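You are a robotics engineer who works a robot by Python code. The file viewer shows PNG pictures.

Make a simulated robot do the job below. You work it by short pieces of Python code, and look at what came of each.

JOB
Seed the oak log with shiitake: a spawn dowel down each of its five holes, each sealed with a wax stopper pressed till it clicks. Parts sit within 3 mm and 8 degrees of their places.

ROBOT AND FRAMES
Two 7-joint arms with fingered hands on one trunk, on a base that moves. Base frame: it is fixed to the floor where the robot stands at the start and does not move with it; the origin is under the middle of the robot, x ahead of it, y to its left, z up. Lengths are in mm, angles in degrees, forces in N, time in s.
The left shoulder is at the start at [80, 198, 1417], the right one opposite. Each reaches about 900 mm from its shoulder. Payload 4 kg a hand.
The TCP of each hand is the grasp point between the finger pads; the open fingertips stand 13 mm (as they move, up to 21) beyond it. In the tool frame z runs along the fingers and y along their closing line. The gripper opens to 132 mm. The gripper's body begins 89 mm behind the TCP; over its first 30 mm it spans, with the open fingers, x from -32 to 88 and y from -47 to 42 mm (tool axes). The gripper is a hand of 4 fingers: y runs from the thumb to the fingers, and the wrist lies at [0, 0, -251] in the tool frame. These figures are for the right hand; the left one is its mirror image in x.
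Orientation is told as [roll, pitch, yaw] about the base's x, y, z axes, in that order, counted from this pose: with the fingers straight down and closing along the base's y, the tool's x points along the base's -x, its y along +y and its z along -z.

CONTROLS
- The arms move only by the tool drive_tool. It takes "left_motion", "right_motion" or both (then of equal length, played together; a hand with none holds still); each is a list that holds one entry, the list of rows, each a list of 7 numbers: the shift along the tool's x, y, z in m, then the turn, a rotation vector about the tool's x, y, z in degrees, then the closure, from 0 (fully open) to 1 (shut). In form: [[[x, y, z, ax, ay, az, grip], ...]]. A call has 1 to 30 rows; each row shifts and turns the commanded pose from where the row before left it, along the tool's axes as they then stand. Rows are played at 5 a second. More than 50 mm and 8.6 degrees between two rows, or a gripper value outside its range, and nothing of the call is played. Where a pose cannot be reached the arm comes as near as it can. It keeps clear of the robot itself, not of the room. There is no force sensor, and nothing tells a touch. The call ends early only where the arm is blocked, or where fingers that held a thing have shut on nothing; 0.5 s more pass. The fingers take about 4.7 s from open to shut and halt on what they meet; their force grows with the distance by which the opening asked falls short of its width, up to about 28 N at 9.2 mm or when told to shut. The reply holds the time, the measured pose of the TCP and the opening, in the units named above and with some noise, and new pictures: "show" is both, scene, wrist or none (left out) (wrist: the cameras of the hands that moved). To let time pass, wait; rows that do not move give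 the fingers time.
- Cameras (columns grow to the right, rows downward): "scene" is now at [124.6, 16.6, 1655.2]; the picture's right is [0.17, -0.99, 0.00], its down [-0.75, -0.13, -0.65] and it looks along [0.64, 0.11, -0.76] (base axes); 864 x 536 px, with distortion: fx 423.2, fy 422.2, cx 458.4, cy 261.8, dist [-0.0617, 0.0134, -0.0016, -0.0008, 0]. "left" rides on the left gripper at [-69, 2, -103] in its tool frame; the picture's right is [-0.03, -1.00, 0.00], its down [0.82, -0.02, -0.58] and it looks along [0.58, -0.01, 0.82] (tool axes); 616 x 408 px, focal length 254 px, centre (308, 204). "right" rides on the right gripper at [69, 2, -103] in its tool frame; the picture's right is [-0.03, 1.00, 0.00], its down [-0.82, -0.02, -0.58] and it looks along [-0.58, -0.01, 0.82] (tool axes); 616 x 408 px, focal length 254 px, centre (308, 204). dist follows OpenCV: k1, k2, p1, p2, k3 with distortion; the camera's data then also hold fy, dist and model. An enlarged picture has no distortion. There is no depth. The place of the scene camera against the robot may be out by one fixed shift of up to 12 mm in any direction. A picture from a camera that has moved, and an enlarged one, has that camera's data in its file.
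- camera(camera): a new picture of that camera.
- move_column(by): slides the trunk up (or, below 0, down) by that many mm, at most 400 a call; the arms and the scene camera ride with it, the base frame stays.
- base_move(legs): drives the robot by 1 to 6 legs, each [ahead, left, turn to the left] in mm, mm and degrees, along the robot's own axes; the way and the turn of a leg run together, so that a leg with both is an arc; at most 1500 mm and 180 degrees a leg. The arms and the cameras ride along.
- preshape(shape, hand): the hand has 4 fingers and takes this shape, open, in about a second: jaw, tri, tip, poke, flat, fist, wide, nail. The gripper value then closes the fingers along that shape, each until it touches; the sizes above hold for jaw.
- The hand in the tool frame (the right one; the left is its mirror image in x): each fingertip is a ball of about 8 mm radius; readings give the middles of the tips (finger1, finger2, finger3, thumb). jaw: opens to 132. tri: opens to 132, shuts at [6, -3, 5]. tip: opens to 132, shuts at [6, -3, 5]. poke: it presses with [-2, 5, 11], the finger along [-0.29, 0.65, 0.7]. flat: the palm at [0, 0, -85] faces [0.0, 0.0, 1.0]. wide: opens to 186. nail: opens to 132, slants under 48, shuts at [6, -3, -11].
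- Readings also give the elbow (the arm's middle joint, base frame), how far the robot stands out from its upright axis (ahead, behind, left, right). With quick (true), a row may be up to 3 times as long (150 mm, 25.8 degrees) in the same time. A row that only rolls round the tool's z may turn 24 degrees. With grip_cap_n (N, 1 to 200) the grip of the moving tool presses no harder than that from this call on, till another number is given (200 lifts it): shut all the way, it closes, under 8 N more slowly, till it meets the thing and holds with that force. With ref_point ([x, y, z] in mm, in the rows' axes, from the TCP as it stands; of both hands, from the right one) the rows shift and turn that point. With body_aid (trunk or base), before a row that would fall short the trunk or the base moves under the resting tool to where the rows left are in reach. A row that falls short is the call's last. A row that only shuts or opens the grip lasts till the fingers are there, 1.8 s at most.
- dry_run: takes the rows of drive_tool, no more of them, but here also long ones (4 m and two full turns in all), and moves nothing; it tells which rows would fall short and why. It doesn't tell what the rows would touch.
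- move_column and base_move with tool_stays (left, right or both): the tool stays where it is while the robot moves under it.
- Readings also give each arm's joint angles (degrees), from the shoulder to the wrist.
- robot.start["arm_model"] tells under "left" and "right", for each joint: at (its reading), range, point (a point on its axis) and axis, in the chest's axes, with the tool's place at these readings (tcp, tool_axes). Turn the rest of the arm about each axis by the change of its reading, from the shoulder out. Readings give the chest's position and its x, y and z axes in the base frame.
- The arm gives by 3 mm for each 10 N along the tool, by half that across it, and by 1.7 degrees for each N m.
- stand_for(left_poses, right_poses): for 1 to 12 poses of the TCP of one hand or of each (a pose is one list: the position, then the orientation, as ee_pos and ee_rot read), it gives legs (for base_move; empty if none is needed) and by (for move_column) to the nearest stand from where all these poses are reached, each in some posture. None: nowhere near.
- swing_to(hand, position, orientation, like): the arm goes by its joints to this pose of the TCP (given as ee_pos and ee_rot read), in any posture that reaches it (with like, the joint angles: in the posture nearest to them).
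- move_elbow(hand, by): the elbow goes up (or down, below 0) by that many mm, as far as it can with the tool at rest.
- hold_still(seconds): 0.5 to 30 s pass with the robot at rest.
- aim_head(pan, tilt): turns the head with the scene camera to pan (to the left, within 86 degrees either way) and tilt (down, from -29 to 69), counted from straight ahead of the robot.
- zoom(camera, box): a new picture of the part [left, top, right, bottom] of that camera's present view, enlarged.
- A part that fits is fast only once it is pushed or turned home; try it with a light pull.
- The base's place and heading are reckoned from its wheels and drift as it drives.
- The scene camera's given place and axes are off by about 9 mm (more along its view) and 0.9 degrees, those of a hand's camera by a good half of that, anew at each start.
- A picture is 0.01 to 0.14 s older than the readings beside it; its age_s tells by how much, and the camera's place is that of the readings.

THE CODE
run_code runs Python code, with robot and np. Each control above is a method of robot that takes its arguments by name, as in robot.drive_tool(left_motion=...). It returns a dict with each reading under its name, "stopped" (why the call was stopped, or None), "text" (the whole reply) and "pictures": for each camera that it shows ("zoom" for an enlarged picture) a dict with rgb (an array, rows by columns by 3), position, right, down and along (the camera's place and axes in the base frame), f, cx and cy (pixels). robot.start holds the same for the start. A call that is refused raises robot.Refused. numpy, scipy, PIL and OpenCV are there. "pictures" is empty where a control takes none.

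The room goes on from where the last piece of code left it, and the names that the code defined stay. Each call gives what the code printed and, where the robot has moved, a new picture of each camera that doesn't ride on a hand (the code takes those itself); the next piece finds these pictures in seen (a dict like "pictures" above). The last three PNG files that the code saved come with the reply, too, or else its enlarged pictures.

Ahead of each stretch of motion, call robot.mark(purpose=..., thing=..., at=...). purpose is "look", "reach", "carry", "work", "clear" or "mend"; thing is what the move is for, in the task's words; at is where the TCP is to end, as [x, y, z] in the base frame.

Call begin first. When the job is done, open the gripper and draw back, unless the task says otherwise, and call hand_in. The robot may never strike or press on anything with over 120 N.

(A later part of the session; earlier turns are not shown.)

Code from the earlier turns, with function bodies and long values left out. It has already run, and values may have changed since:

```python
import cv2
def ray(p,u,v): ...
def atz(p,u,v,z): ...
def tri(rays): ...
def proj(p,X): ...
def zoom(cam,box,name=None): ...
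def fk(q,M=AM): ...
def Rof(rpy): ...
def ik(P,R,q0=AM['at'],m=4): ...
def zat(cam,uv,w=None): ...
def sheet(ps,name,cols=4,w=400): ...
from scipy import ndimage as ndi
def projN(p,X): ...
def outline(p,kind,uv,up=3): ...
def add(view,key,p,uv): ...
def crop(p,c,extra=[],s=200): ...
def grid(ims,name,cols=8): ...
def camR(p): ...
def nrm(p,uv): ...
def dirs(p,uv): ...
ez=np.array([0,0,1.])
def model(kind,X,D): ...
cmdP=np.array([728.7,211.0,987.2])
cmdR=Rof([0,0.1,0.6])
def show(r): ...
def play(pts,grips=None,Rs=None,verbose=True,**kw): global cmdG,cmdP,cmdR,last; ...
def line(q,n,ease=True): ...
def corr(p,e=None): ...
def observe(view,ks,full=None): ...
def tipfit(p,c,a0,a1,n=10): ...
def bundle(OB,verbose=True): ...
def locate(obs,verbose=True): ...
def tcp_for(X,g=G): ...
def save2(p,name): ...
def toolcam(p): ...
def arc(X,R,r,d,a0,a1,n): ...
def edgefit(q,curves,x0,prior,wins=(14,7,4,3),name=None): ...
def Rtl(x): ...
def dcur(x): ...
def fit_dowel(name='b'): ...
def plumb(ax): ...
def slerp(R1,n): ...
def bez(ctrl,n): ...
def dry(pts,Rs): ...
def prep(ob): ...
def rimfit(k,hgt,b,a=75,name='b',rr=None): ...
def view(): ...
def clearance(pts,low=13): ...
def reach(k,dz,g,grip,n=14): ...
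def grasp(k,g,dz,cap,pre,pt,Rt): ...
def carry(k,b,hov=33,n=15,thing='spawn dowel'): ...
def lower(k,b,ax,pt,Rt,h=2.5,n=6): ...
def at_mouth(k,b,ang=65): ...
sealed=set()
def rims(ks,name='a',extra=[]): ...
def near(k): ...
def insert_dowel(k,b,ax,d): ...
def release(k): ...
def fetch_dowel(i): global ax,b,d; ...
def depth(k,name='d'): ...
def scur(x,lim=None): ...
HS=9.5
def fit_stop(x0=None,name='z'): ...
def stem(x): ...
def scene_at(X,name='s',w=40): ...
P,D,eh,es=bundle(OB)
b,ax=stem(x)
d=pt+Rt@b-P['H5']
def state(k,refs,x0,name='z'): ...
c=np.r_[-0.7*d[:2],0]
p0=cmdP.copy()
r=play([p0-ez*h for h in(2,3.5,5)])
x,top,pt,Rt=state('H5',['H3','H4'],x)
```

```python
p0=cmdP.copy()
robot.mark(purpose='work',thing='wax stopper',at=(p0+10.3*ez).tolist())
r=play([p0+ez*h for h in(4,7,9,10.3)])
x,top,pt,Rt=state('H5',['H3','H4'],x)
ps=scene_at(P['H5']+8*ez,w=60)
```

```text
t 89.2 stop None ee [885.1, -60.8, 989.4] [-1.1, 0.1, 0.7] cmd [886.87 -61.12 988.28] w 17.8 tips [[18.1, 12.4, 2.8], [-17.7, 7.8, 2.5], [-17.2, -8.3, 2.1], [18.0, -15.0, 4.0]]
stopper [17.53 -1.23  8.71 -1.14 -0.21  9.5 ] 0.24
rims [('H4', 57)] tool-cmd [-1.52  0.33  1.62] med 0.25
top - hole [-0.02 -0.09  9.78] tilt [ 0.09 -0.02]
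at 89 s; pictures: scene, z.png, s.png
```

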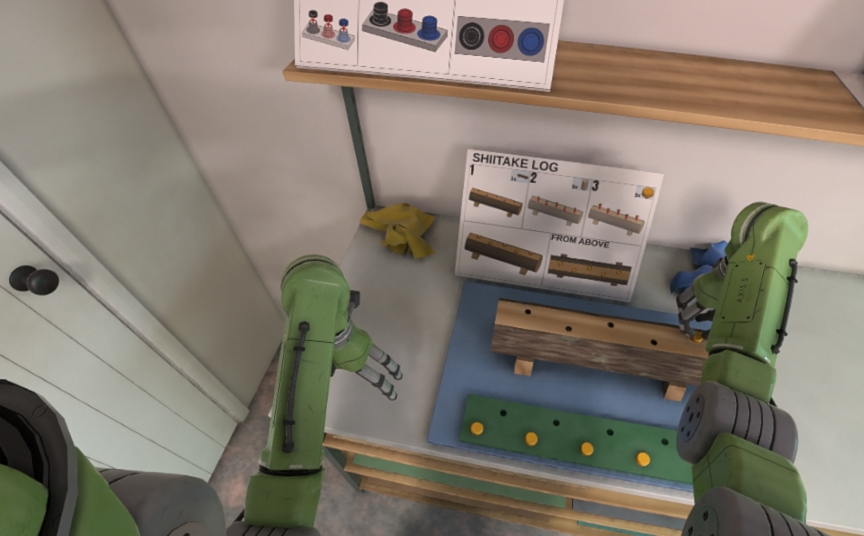

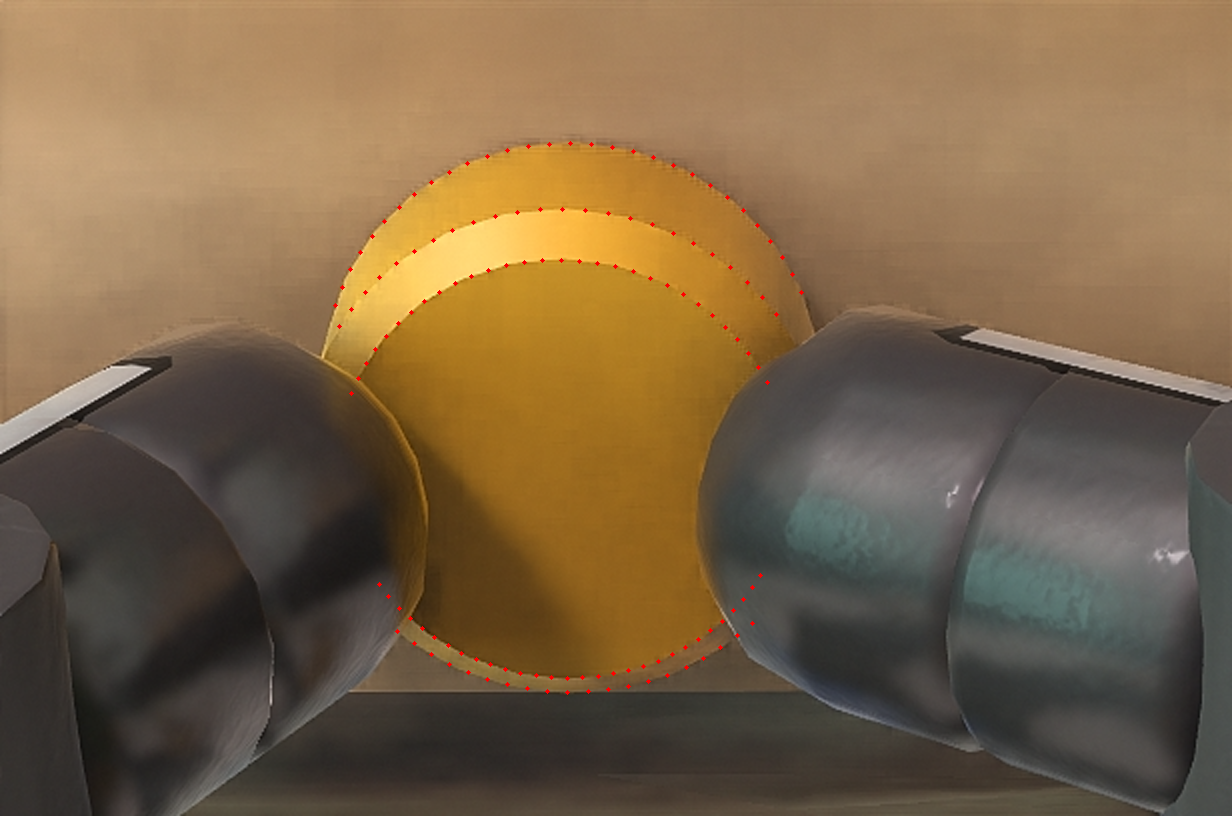

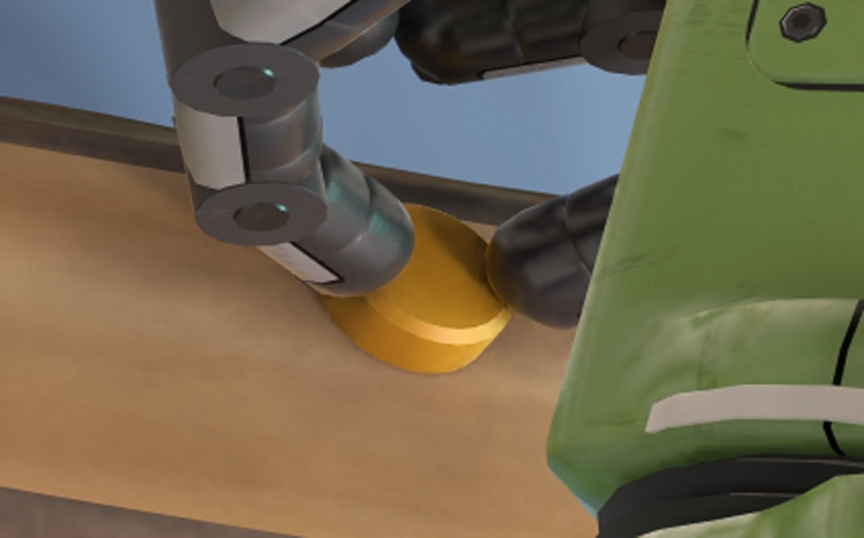

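```python
sealed.add('H5')
for i in range(1,6): P['SH%d'%i]=P['H%d'%i]+9.8*ez
def seated_obs(ks):
    full=robot.camera(camera='right')['pictures']['right'];out=[]
    for k in ks:
        X=P['S'+k];uv=projN(corr(full),X-4*ez)
        if not(25<uv[0]<591 and 15<uv[1]<393): continue
        p=zat('right',uv);up=3
        im=cv2.resize(cv2.GaussianBlur(p['rgb'].astype(np.float32),(0,0),0.7),None,fx=up,fy=up)
        m=ndi.binary_opening((im[...,2]<0.40*im[...,0])&(im[...,0]>55),iterations=3);L,n=ndi.label(m)
        if n==0: continue
        mm=(L==np.argmax(np.bincount(L[L>0]))).astype(np.uint8)
        if mm.sum()<3000*up*up: continue
        c=(max(cv2.findContours(mm,cv2.RETR_EXTERNAL,cv2.CHAIN_APPROX_NONE)[0],key=len)[:,0]+.5)/up
        out.append(('x','S'+k,p,c))
    return out
def letgo():
    robot.mark(purpose='clear',thing='wax stopper',at=(cmdP+3*ez).tolist())
    play([cmdP+0.5*ez,cmdP+3*ez],grips=[0.8,0.74])
offS=np.array([-0.9,-0.4,0.0]);GS=np.array([18.2,-0.1,5])
def fetch_stop(i):
    global x
    k='S%d'%i
    reach(k,1.0,GS,0.74,n=15)
    x,e=fit_stop([18.2,0,4,0,0,HS],'b');assert e<0.4
    d=cmdR@(x[:3]-[18.2,-0.1,2.9]);print('corr',d);assert np.linalg.norm(d)<4
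    t=cmdP+d*[0.7,0.7,1]
    play([t+0.5*ez,t,t],grips=[0.77,0.8,1.0],grip_cap_n=8)
    x,e=fit_stop([18,-.3,3,0,0,HS]);assert e<0.4
offR=offS
letgo();fetch_stop(4)
```

```text
t 90.7 stop None ee [885.9, -61.7, 991.4] [-1.1, 0.2, 0.7] cmd [886.87 -61.12 991.28] w 32.2 tips [[18.6, 24.4, 4.7], [-18.2, 23.6, 5.2], [-17.8, -22.7, 5.3], [18.0, -24.3, 5.4]]
t 94.1 stop None ee [674.3, 21.5, 888.7] [-0.2, 0.3, 0.5] cmd [675.03  20.98 887.57] w 34.1 tips [[18.6, 24.4, 4.7], [-18.4, 25.1, 4.6], [-18.0, -24.6, 5.6], [18.5, -25.3, 4.3]]
stopper [17.56 -0.75  5.12 -0.06 -0.21  9.5 ] 0.25
corr [ 0.64 -0.65 -2.23]
t 95.4 stop None ee [674.0, 19.8, 887.7] [-0.3, 0.1, 0.6] cmd [675.47  20.52 885.34] w 20.0 tips [[18.2, 16.3, 4.1], [-17.4, 6.9, 1.3], [-19.0, -7.0, 0.5], [18.7, -17.4, 4.7]]
stopper [18.27 -0.18  3.73 -0.99 -0.08  9.5 ] 0.25
at 95 s; pictures: scene, b.png, z.png
```

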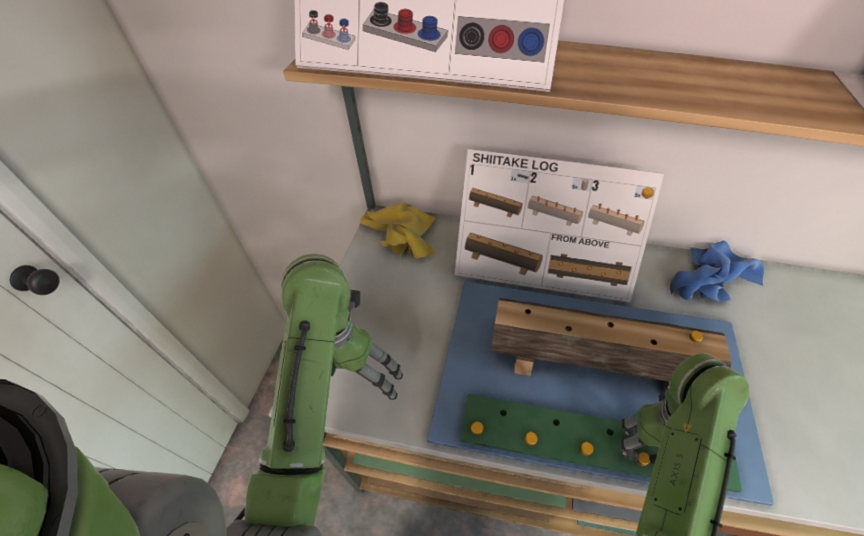

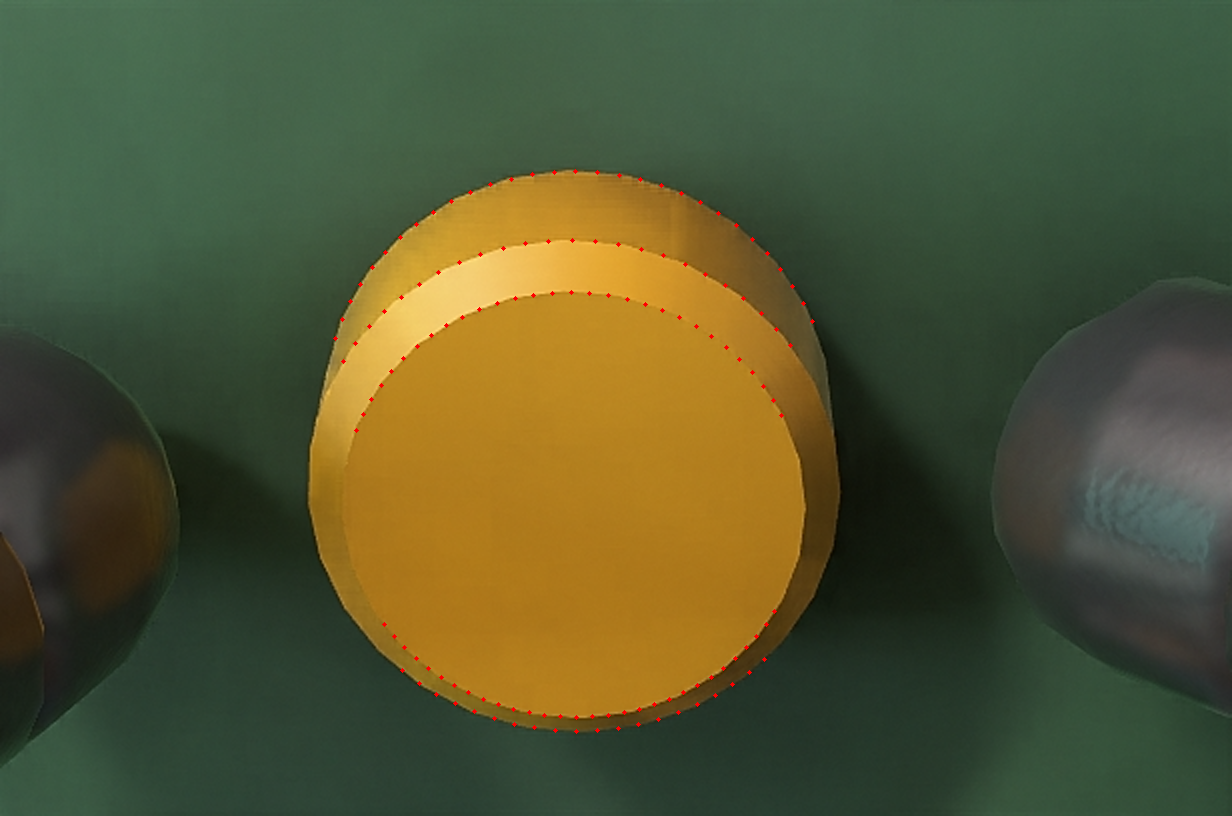

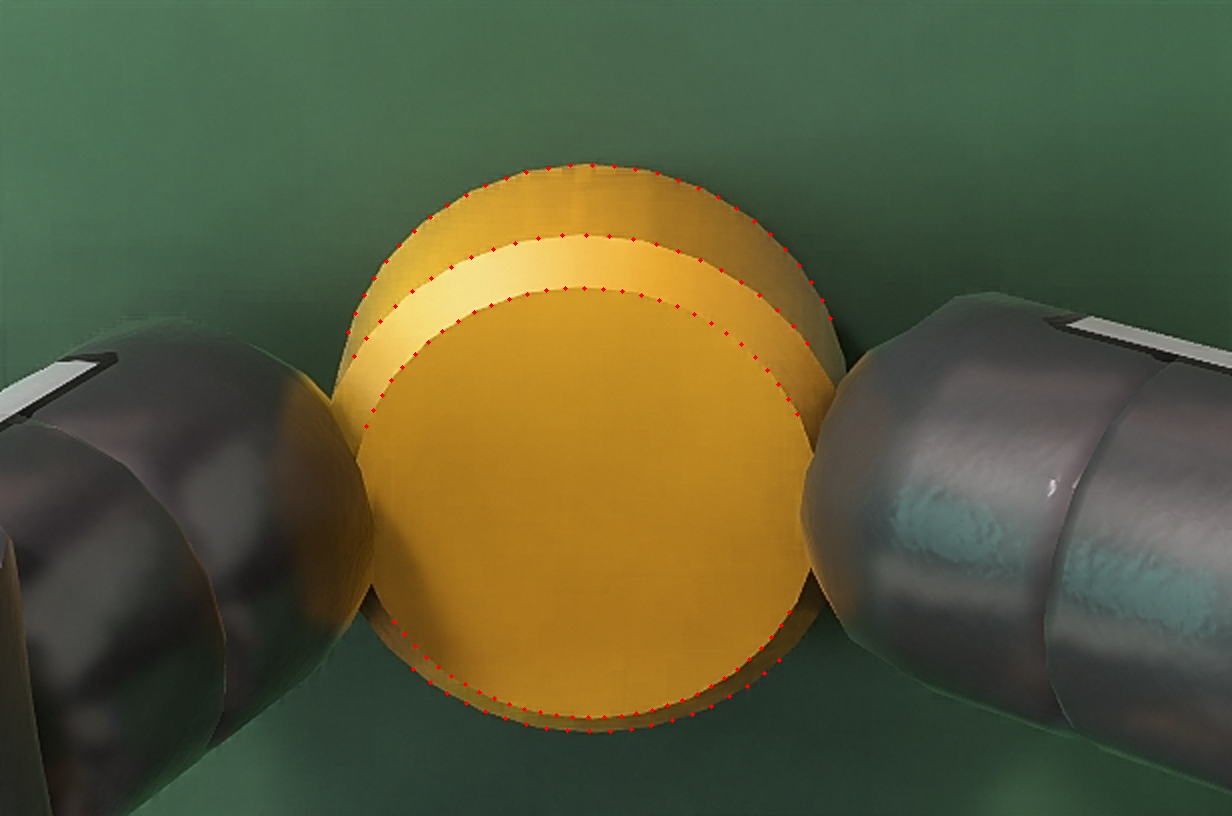

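```python
def where(k,own=False,name='a'):
    i=int(k[1]);ex=seated_obs([s for s in sealed if s!=k and abs(int(s[1])-i)<=2])
    if ex and name: grid([crop(o[2],o[3],s=300) for o in ex],'c',4)
    return rims([h for h in near(k) if own or h!=k],name,ex)
def bring(k):
    global x,b,ax,d
    b,ax=stem(x+[0,0,1,0,0,0])
    carry(k,b,hov=34,n=16,thing='wax stopper')
    x,e=fit_stop(x+[0,0,1,0,0,0]);b,ax=stem(x);assert e<0.4 and ax[2]>0.99
    pt,Rt=rims(near(k),None);print('stem - hole',pt+Rt@b-P[k],Rt@ax)
    pt_,Rt_=where(k);print(' by the neighbours',pt_+Rt_@b-P[k])
    lower(k,b,ax,pt,Rt,h=1.0)
    x,e=fit_stop(x);b,ax=stem(x)
    pt,Rt=where(k);d=pt+Rt@b-P[k];print('stem - hole',d,Rt@ax)
offH=np.array([-1.1,-0.5,0.5])
bring('H4')
```

```text
t 99.1 stop None ee [862.1, 17.2, 1027.2] [0.0, 0.2, 0.5] cmd [ 863.21   18.38 1026.67] w 18.6 tips [[18.2, 16.3, 4.1], [-17.4, 6.9, 1.3], [-19.0, -7.0, 0.5], [18.5, -17.0, 5.2]]
stopper [18.26 -0.17  4.46 -2.09  0.02  9.51] 0.24
rims [('H2', 54), ('H3', 61), ('H4', 58)] tool-cmd [-1.37 -0.68  0.21] med 0.25
stem - hole [-0.36  0.16 34.04] [-0.01  0.04 -1.  ]
rims [('H2', 53), ('H3', 63)] tool-cmd [-1.44 -0.68  0.36] med 0.25
 by the neighbours [-0.43  0.15 34.19]
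t 100.5 stop None ee [862.0, 19.1, 993.8] [-1.9, 0.1, 0.7] cmd [863.35  18.92 993.55] w 18.6 tips [[18.2, 16.3, 4.1], [-17.4, 6.9, 1.3], [-19.0, -7.0, 0.5], [18.5, -17.0, 5.2]]
stopper [18.28 -0.18  4.43 -2.12  0.01  9.5 ] 0.24
rims [('H3', 42)] tool-cmd [-1.18 -0.56  0.92] med 0.26
stem - hole [0.01 0.11 1.62] [-0.  0. -1.]
at 101 s; pictures: scene, z.png, c.png, a.png
```

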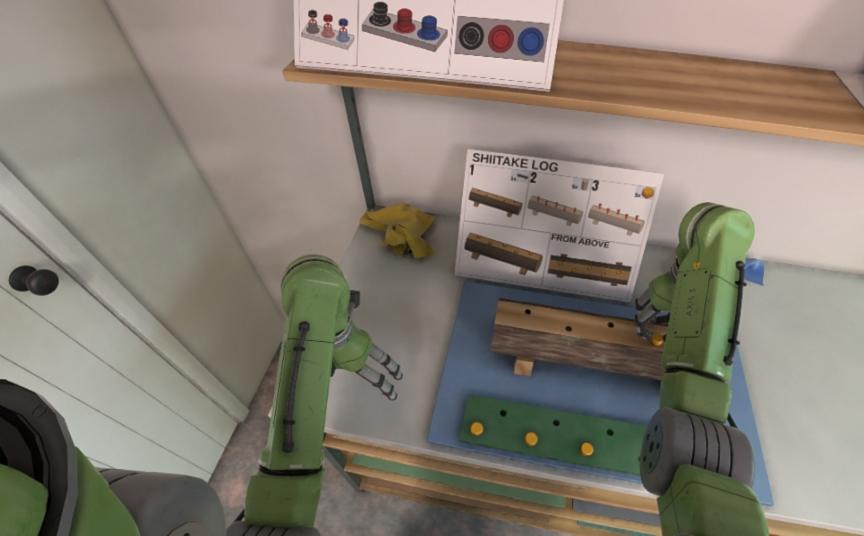

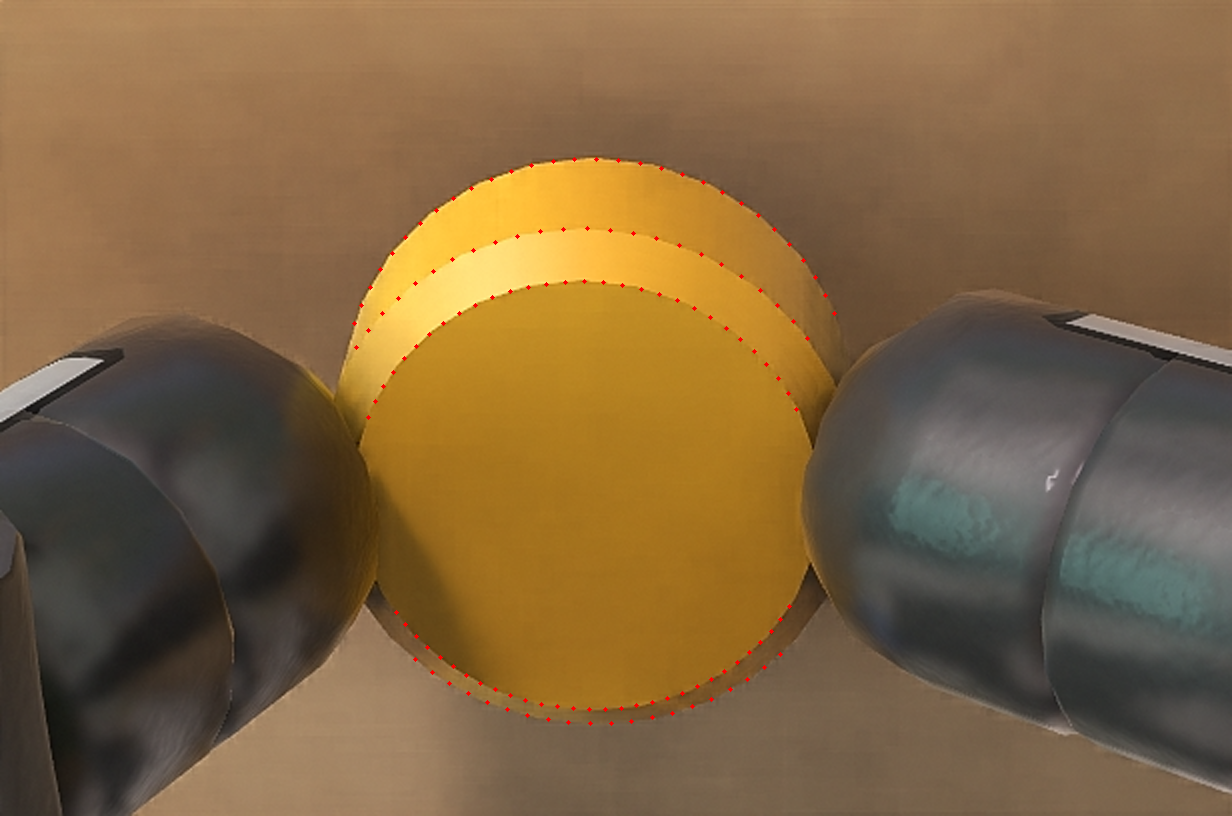

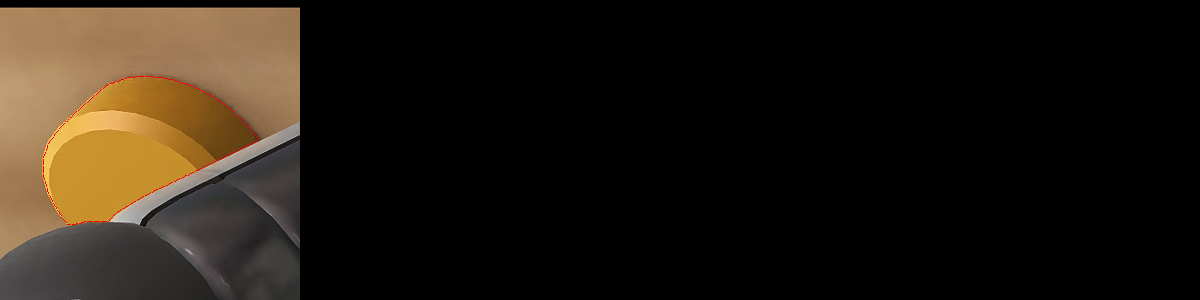

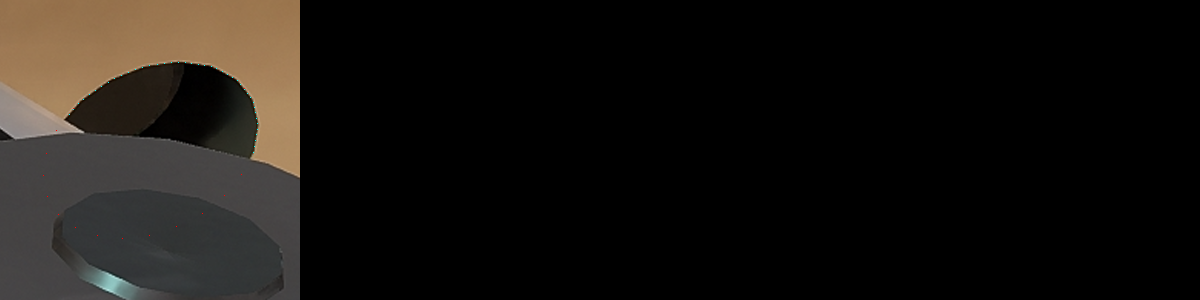

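```python
def st2(k,x0,name='z'):
    x,e=fit_stop(x0,name);pt,Rt=where(k,name=None);top=pt+Rt@x[:3]-P[k];a=np.degrees((Rt@Rtl(x)[:,2])[:2])
    print('>> top - hole',top,'tilt',a);return x,top,a
def seal(k):
    global x
    assert np.linalg.norm(d[:2])<1.8
    p0=cmdP.copy();c=np.r_[-0.65*d[:2],0];tot=d[2]+7.5-2.0
    play([p0+c-ez*tot*s for s in(.2,.45,.75,1)])
    x,top,a=st2(k,x);assert top[2]<13 and np.linalg.norm(a)<3 and np.linalg.norm(top[:2])<1.3
    p0=cmdP.copy()-np.r_[0.5*top[:2],0];fl=top[2]-9.8
    robot.mark(purpose='work',thing='wax stopper',at=(p0-(fl+1.5)*ez).tolist())
    play([p0-ez*h for h in(fl+.5,fl+3,fl+5.5,fl+8.3,fl+8.3)])
    x,top,a=st2(k,x-[0,0,1,0,0,0],'b');assert top[2]<10.6
    robot.mark(purpose='work',thing='wax stopper',at=(p0-(fl-2.5)*ez).tolist())
    play([p0-ez*h for h in(fl+4,fl+1,fl-1,fl-2.5)])
    x,top,a=st2(k,x+[0,0,3.5,0,0,0]);return top[2]<10.4
ok=seal('H4');print(ok);ps=scene_at(P['H4']+8*ez,w=60)
```

```text
t 101.6 stop None ee [862.4, 17.6, 986.2] [-1.9, 0.1, 0.6] cmd [863.34  18.85 986.42] w 18.6 tips [[18.2, 16.3, 4.1], [-17.4, 6.9, 1.3], [-19.0, -7.0, 0.5], [18.5, -17.0, 5.2]]
stopper [18.25 -0.19  4.45 -2.19 -0.2   9.5 ] 0.25
rims [('H3', 25)] tool-cmd [-1.59 -0.57  1.06] med 0.32
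>> top - hole [-0.32 -0.04 11.6 ] tilt [0.09 0.27]
t 102.6 stop None ee [863.7, 18.5, 983.2] [-2.1, 0.0, 0.4] cmd [863.5   18.87 976.32] w 19.1 tips [[18.2, 16.3, 4.1], [-17.4, 6.9, 1.3], [-19.0, -7.0, 0.5], [18.5, -17.0, 5.2]]
stopper [18.3  -0.73  3.44 -1.98 -0.01  9.5 ] 0.24
rims [('H3', 18)] tool-cmd [-1.27 -0.13  8.1 ] med 0.31
>> top - hole [ 0.12 -0.09  9.57] tilt [-0.1   0.01]
t 103.9 stop None ee [862.1, 18.5, 988.9] [-2.1, 0.0, 0.3] cmd [863.5   18.87 987.12] w 15.3 tips [[17.5, 14.9, 4.5], [-18.4, 8.3, 2.0], [-18.3, -8.4, 2.6], [18.1, -14.4, 4.7]]
stopper [17.93  0.17  8.31 -1.91 -0.01  9.5 ] 0.23
rims [('H3', 33)] tool-cmd [-1.6  -0.82  2.18] med 0.25
>> top - hole [ 0.13 -0.02  9.56] tilt [-0.11 -0.07]
True
at 104 s; pictures: scene, b.png, z.png, s.png
```

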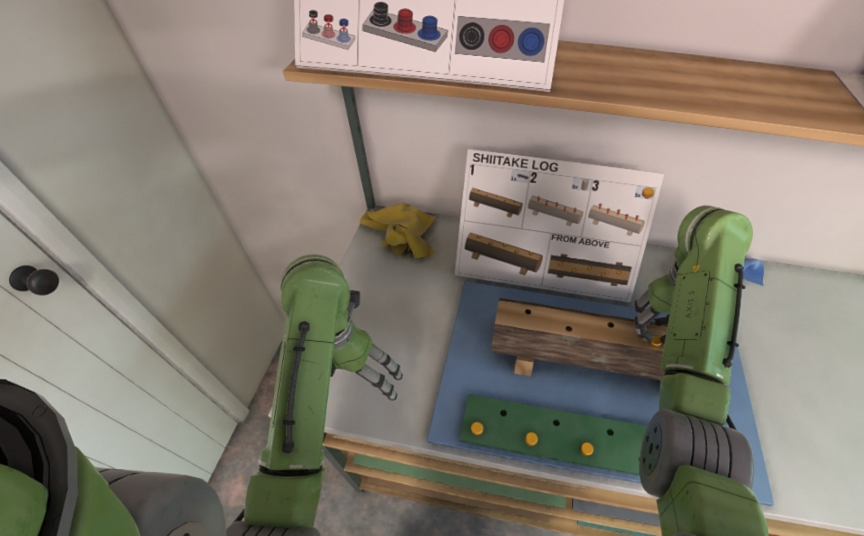

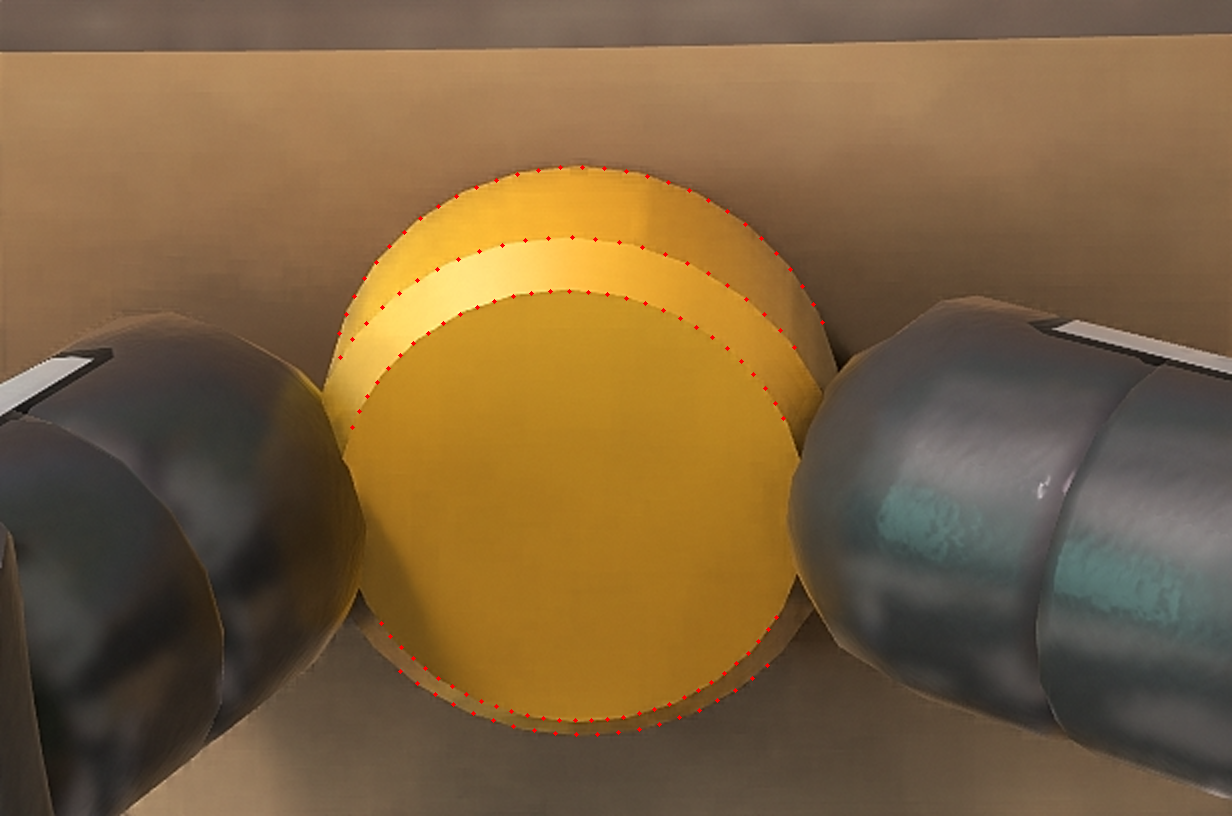

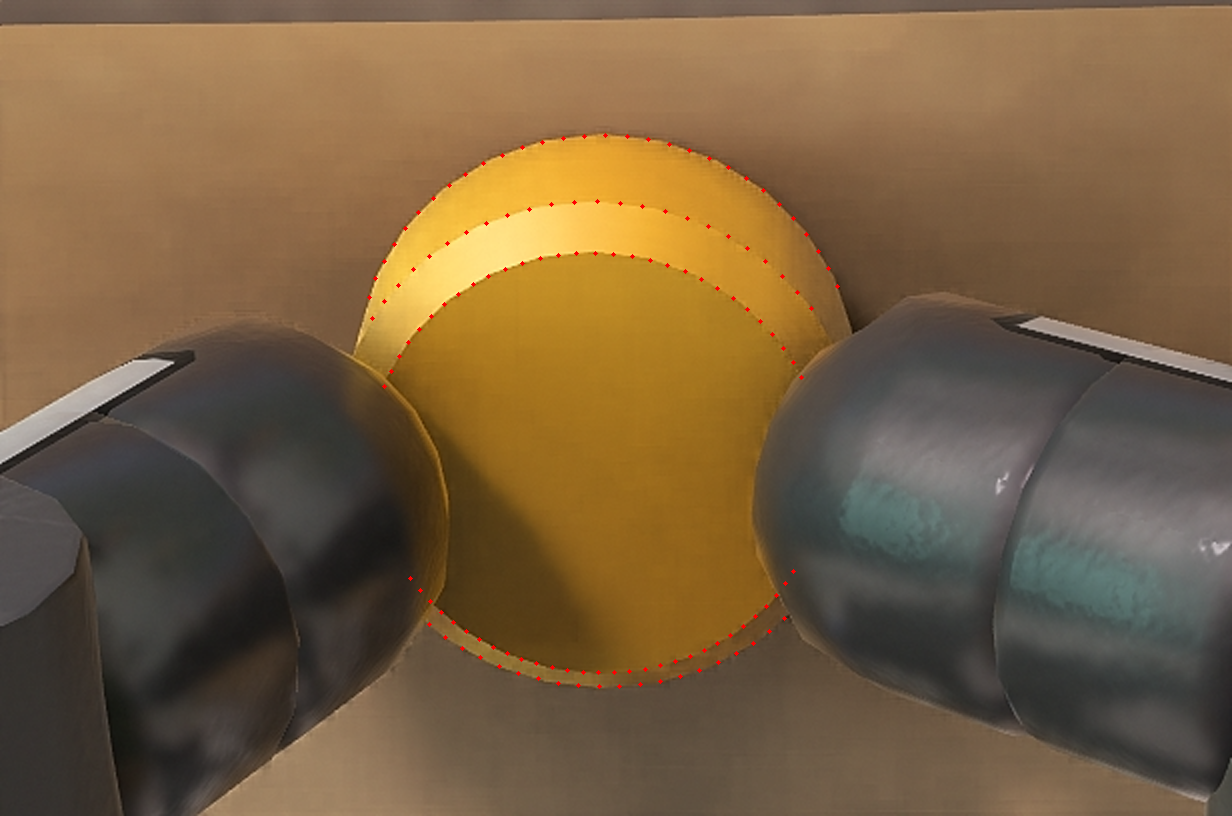

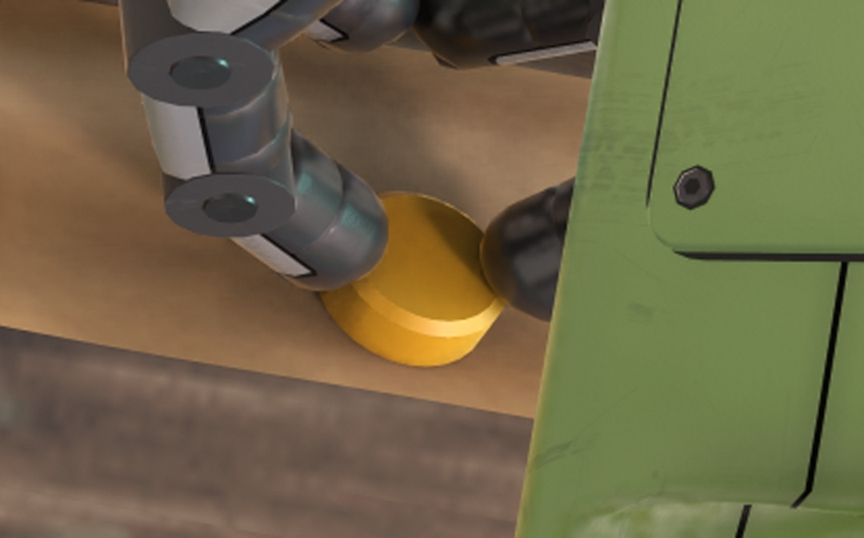

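```python
sealed.add('H4')
for i in range(1,6): P['SH%d'%i]=P['H%d'%i]+9.7*ez
offR=np.array([-1.3,-0.1,0.8])
def fetch_stop(i):
    global x
    k='S%d'%i
    reach(k,0.6,GS,0.74,n=15)
    x,e=fit_stop([18.2,0,4.4,0,0,HS],'b');assert e<0.4
    d=cmdR@(x[:3]-[18.2,-0.1,2.9]);print('corr',d);assert np.linalg.norm(d)<4
    t=cmdP+d*[0.7,0.7,1]
    play([t+0.5*ez,t,t],grips=[0.77,0.8,1.0],grip_cap_n=8)
    x,e=fit_stop([18,-.3,3.5,0,0,HS]);assert e<0.4 and x[2]<4.1 and abs(x[0]-18)<1.8
letgo();fetch_stop(3);bring('H3')
```

```text
t 105.6 stop None ee [861.3, 17.5, 990.1] [-2.1, 0.0, 0.4] cmd [863.5   18.87 990.12] w 32.7 tips [[18.3, 24.5, 4.8], [-16.9, 24.0, 5.0], [-18.0, -23.6, 5.2], [17.6, -24.2, 4.8]]
t 109.0 stop None ee [673.9, 121.5, 888.5] [0.1, 0.2, 0.4] cmd [675.61 120.68 887.17] w 33.8 tips [[18.0, 25.2, 4.5], [-18.3, 25.1, 4.7], [-18.4, -24.6, 5.1], [17.9, -25.0, 4.6]]
stopper [17.65 -1.    5.1   0.16 -0.2   9.5 ] 0.24
corr [ 0.55 -0.89 -2.2 ]
t 110.4 stop None ee [674.4, 120.5, 887.1] [-0.2, 0.1, 0.6] cmd [676.   120.05 884.97] w 19.0 tips [[18.0, 15.8, 4.2], [-18.6, 7.2, 0.7], [-18.0, -7.0, 1.2], [18.7, -17.5, 4.4]]
stopper [17.73 -0.58  4.22 -0.05 -0.23  9.5 ] 0.24
Traceback (most recent call last):
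  File "code47", line 14, in <module>
    letgo();fetch_stop(3);bring('H3')
            ~~~~~~~~~~^^^
  File "code47", line 13, in fetch_stop
    x,e=fit_stop([18,-.3,3.5,0,0,HS]);assert e<0.4 and x[2]<4.1 and abs(x[0]-18)<1.8
                                             ^^^^^^^^^^^^^^^^^^^^^^^^^^^^^^^^^^^^^^^
AssertionError
at 110 s; pictures: scene, b.png, z.png
```

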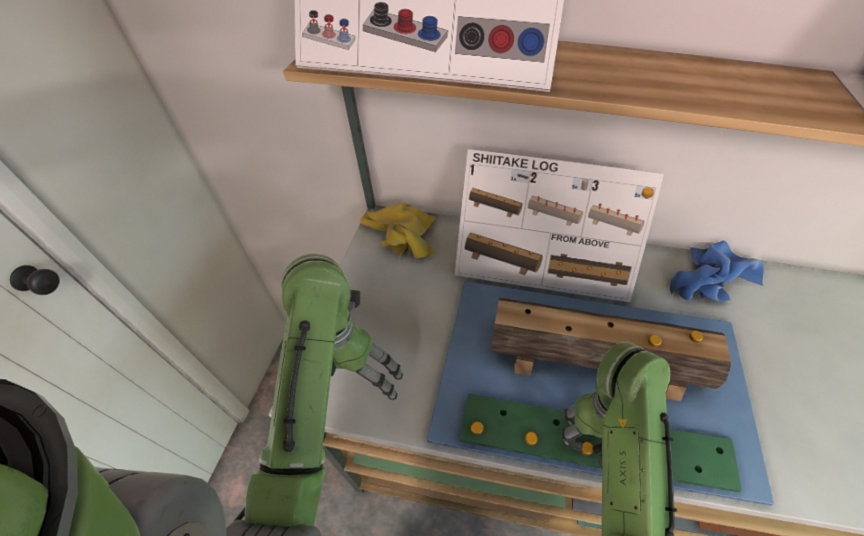

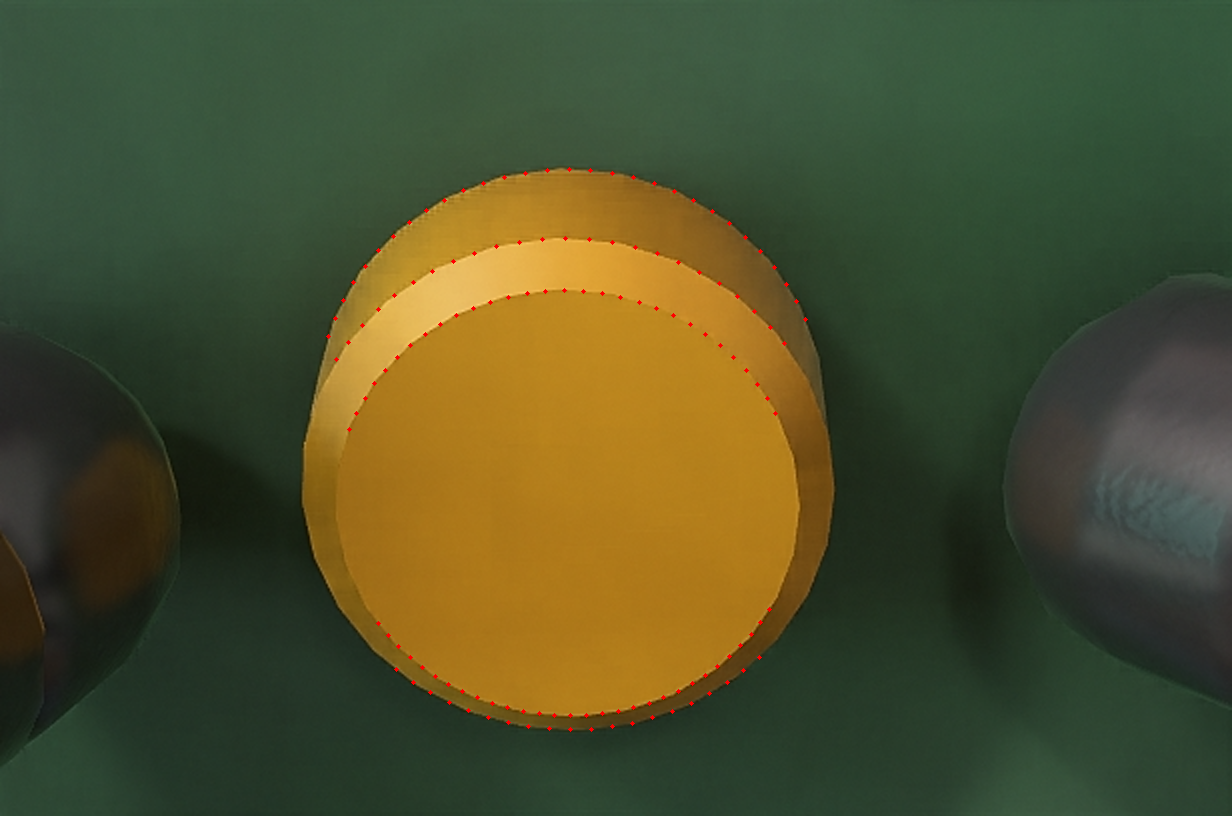

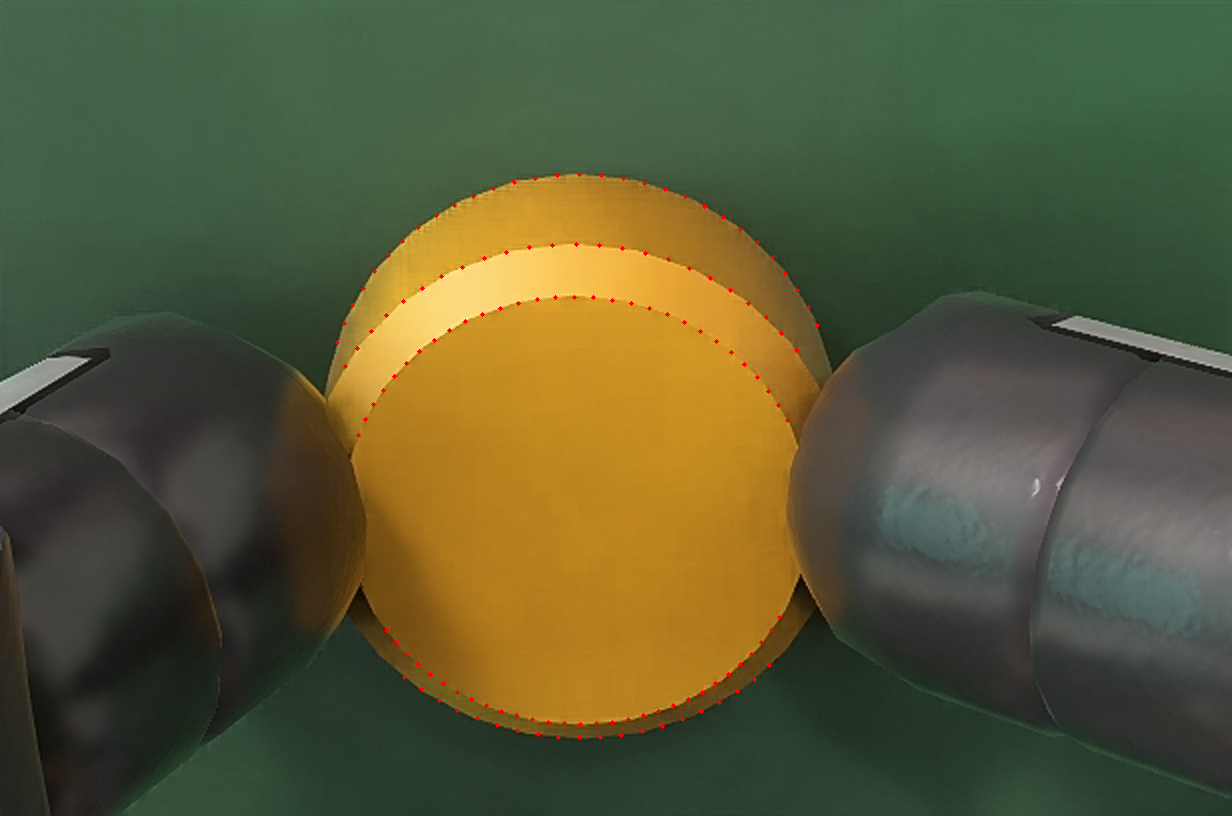

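```python
robot.mark(purpose='carry',thing='wax stopper',at=(P['H3']+[18,0,14]).tolist())
p0=cmdP.copy();play([p0+ez*h for h in (2.5,7,13)])
x,e=fit_stop(x);assert e<0.4 and x[2]<5.7
x[2]-=1
bring('H3')
```

```text
t 111.6 stop None ee [674.4, 119.2, 899.7] [0.1, 0.1, 0.5] cmd [676.   120.05 897.97] w 18.0 tips [[18.0, 15.8, 4.2], [-18.6, 7.2, 0.7], [-18.0, -7.0, 1.2], [18.7, -17.5, 4.4]]
stopper [17.6  -0.4   5.04 -1.55 -0.13  9.5 ] 0.24
t 115.3 stop None ee [885.7, 98.8, 1027.9] [0.1, 0.1, 0.5] cmd [ 886.59   98.48 1026.97] w 18.5 tips [[18.0, 15.8, 4.2], [-18.6, 7.2, 0.7], [-18.0, -7.0, 1.2], [19.8, -15.7, 3.9]]
stopper [17.57 -0.08  4.95 -0.41  0.01  9.5 ] 0.24
rims [('H1', 65), ('H2', 54), ('H3', 59)] tool-cmd [-2.23  0.58  1.  ] med 0.25
stem - hole [-1.21  1.09 34.64] [-0.01  0.01 -1.  ]
rims [('H1', 65), ('H2', 56)] tool-cmd [-2.2   0.62  0.91] med 0.26
 by the neighbours [-1.18  1.13 34.55]
t 116.9 stop None ee [886.0, 98.0, 995.1] [-0.3, 0.2, 0.4] cmd [887.16  98.11 993.65] w 18.5 tips [[18.0, 15.8, 4.2], [-18.6, 7.2, 0.7], [-18.0, -7.0, 1.2], [19.8, -15.7, 3.9]]
stopper [17.56 -0.08  4.96 -0.32 -0.01  9.5 ] 0.25
rims [('H1', 70), ('H2', 56)] tool-cmd [-1.79  0.15  1.04] med 0.29
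stem - hole [-0.22  0.12  1.36] [-0.01 -0.   -1.  ]
at 117 s; pictures: scene, z.png, c.png, a.png
```

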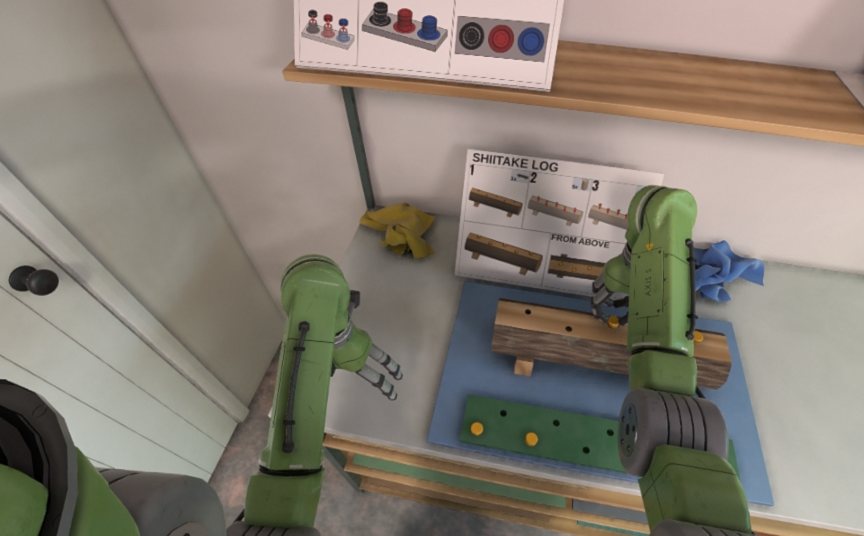

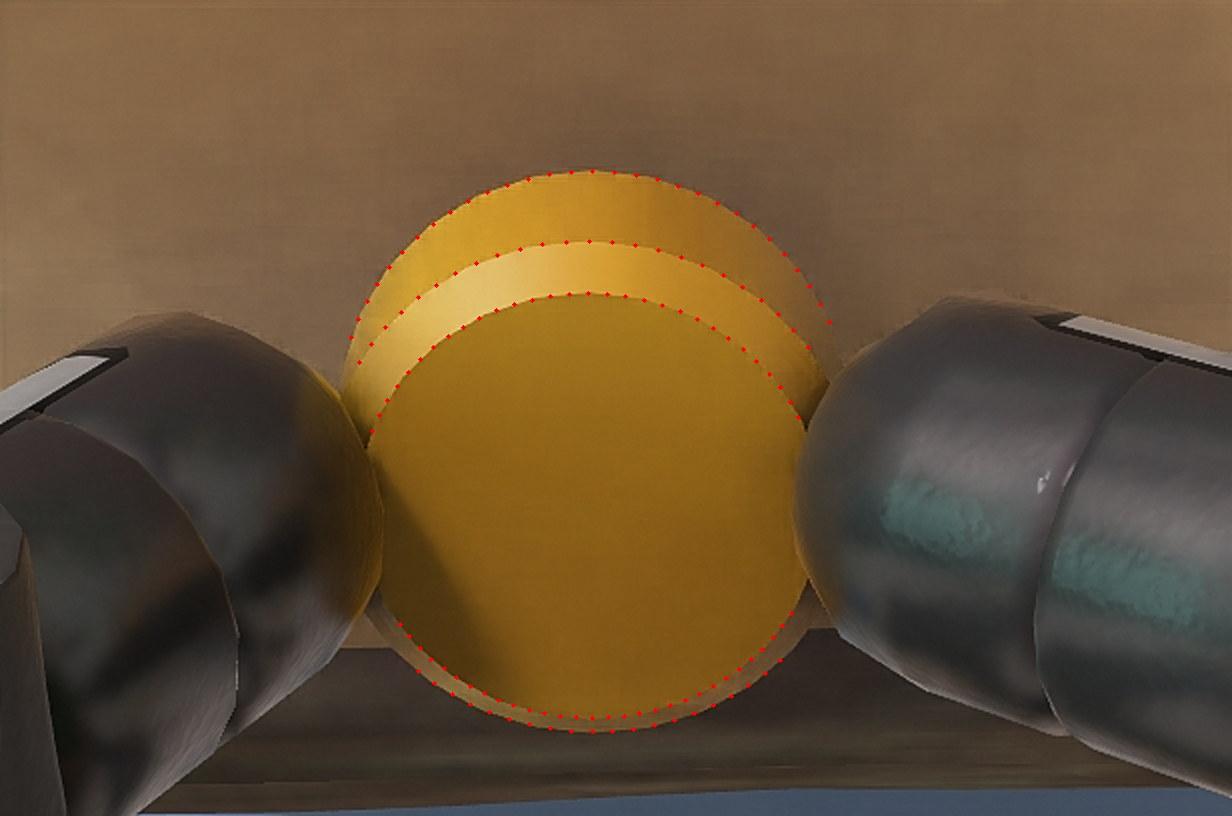

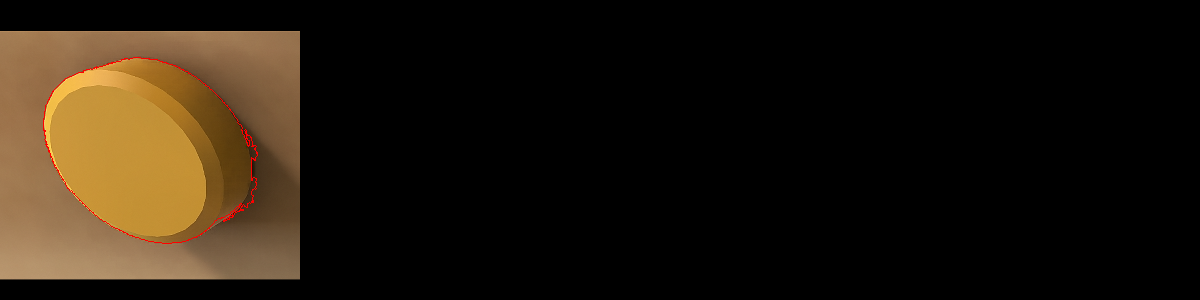

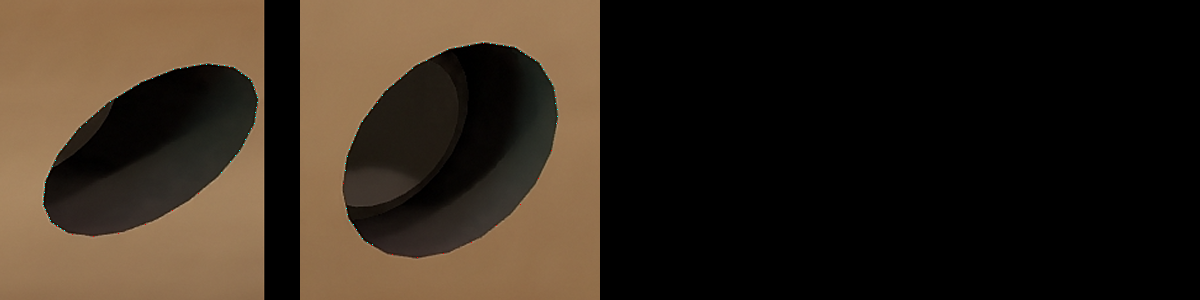

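```python
ok=seal('H3');print(ok);ps=scene_at(P['H3']+8*ez,w=60)
```

```text
t 117.9 stop None ee [885.1, 97.3, 988.5] [-0.3, 0.2, 0.4] cmd [887.3   98.03 986.78] w 17.6 tips [[17.9, 17.3, 5.2], [-18.6, 7.2, 0.7], [-18.0, -7.0, 1.2], [18.9, -14.6, 4.2]]
stopper [17.69  1.12  5.22  5.18  0.14  9.5 ] 0.25
rims [('H2', 56)] tool-cmd [-1.06 -0.4   1.25] med 0.28
>> top - hole [ 0.62  0.7  11.4 ] tilt [-0.3  -5.43]
Traceback (most recent call last):
  File "code49", line 2, in <module>
    ok=seal('H3');print(ok);ps=scene_at(P['H3']+8*ez,w=60)
  File "code46", line 10, in seal
    x,top,a=st2(k,x);assert top[2]<13 and np.linalg.norm(a)<3 and np.linalg.norm(top[:2])<1.3
                            ^^^^^^^^^^^^^^^^^^^^^^^^^^^^^^^^^^^^^^^^^^^^^^^^^^^^^^^^^^^^^^^^^
AssertionError
at 118 s; pictures: scene, z.png
```

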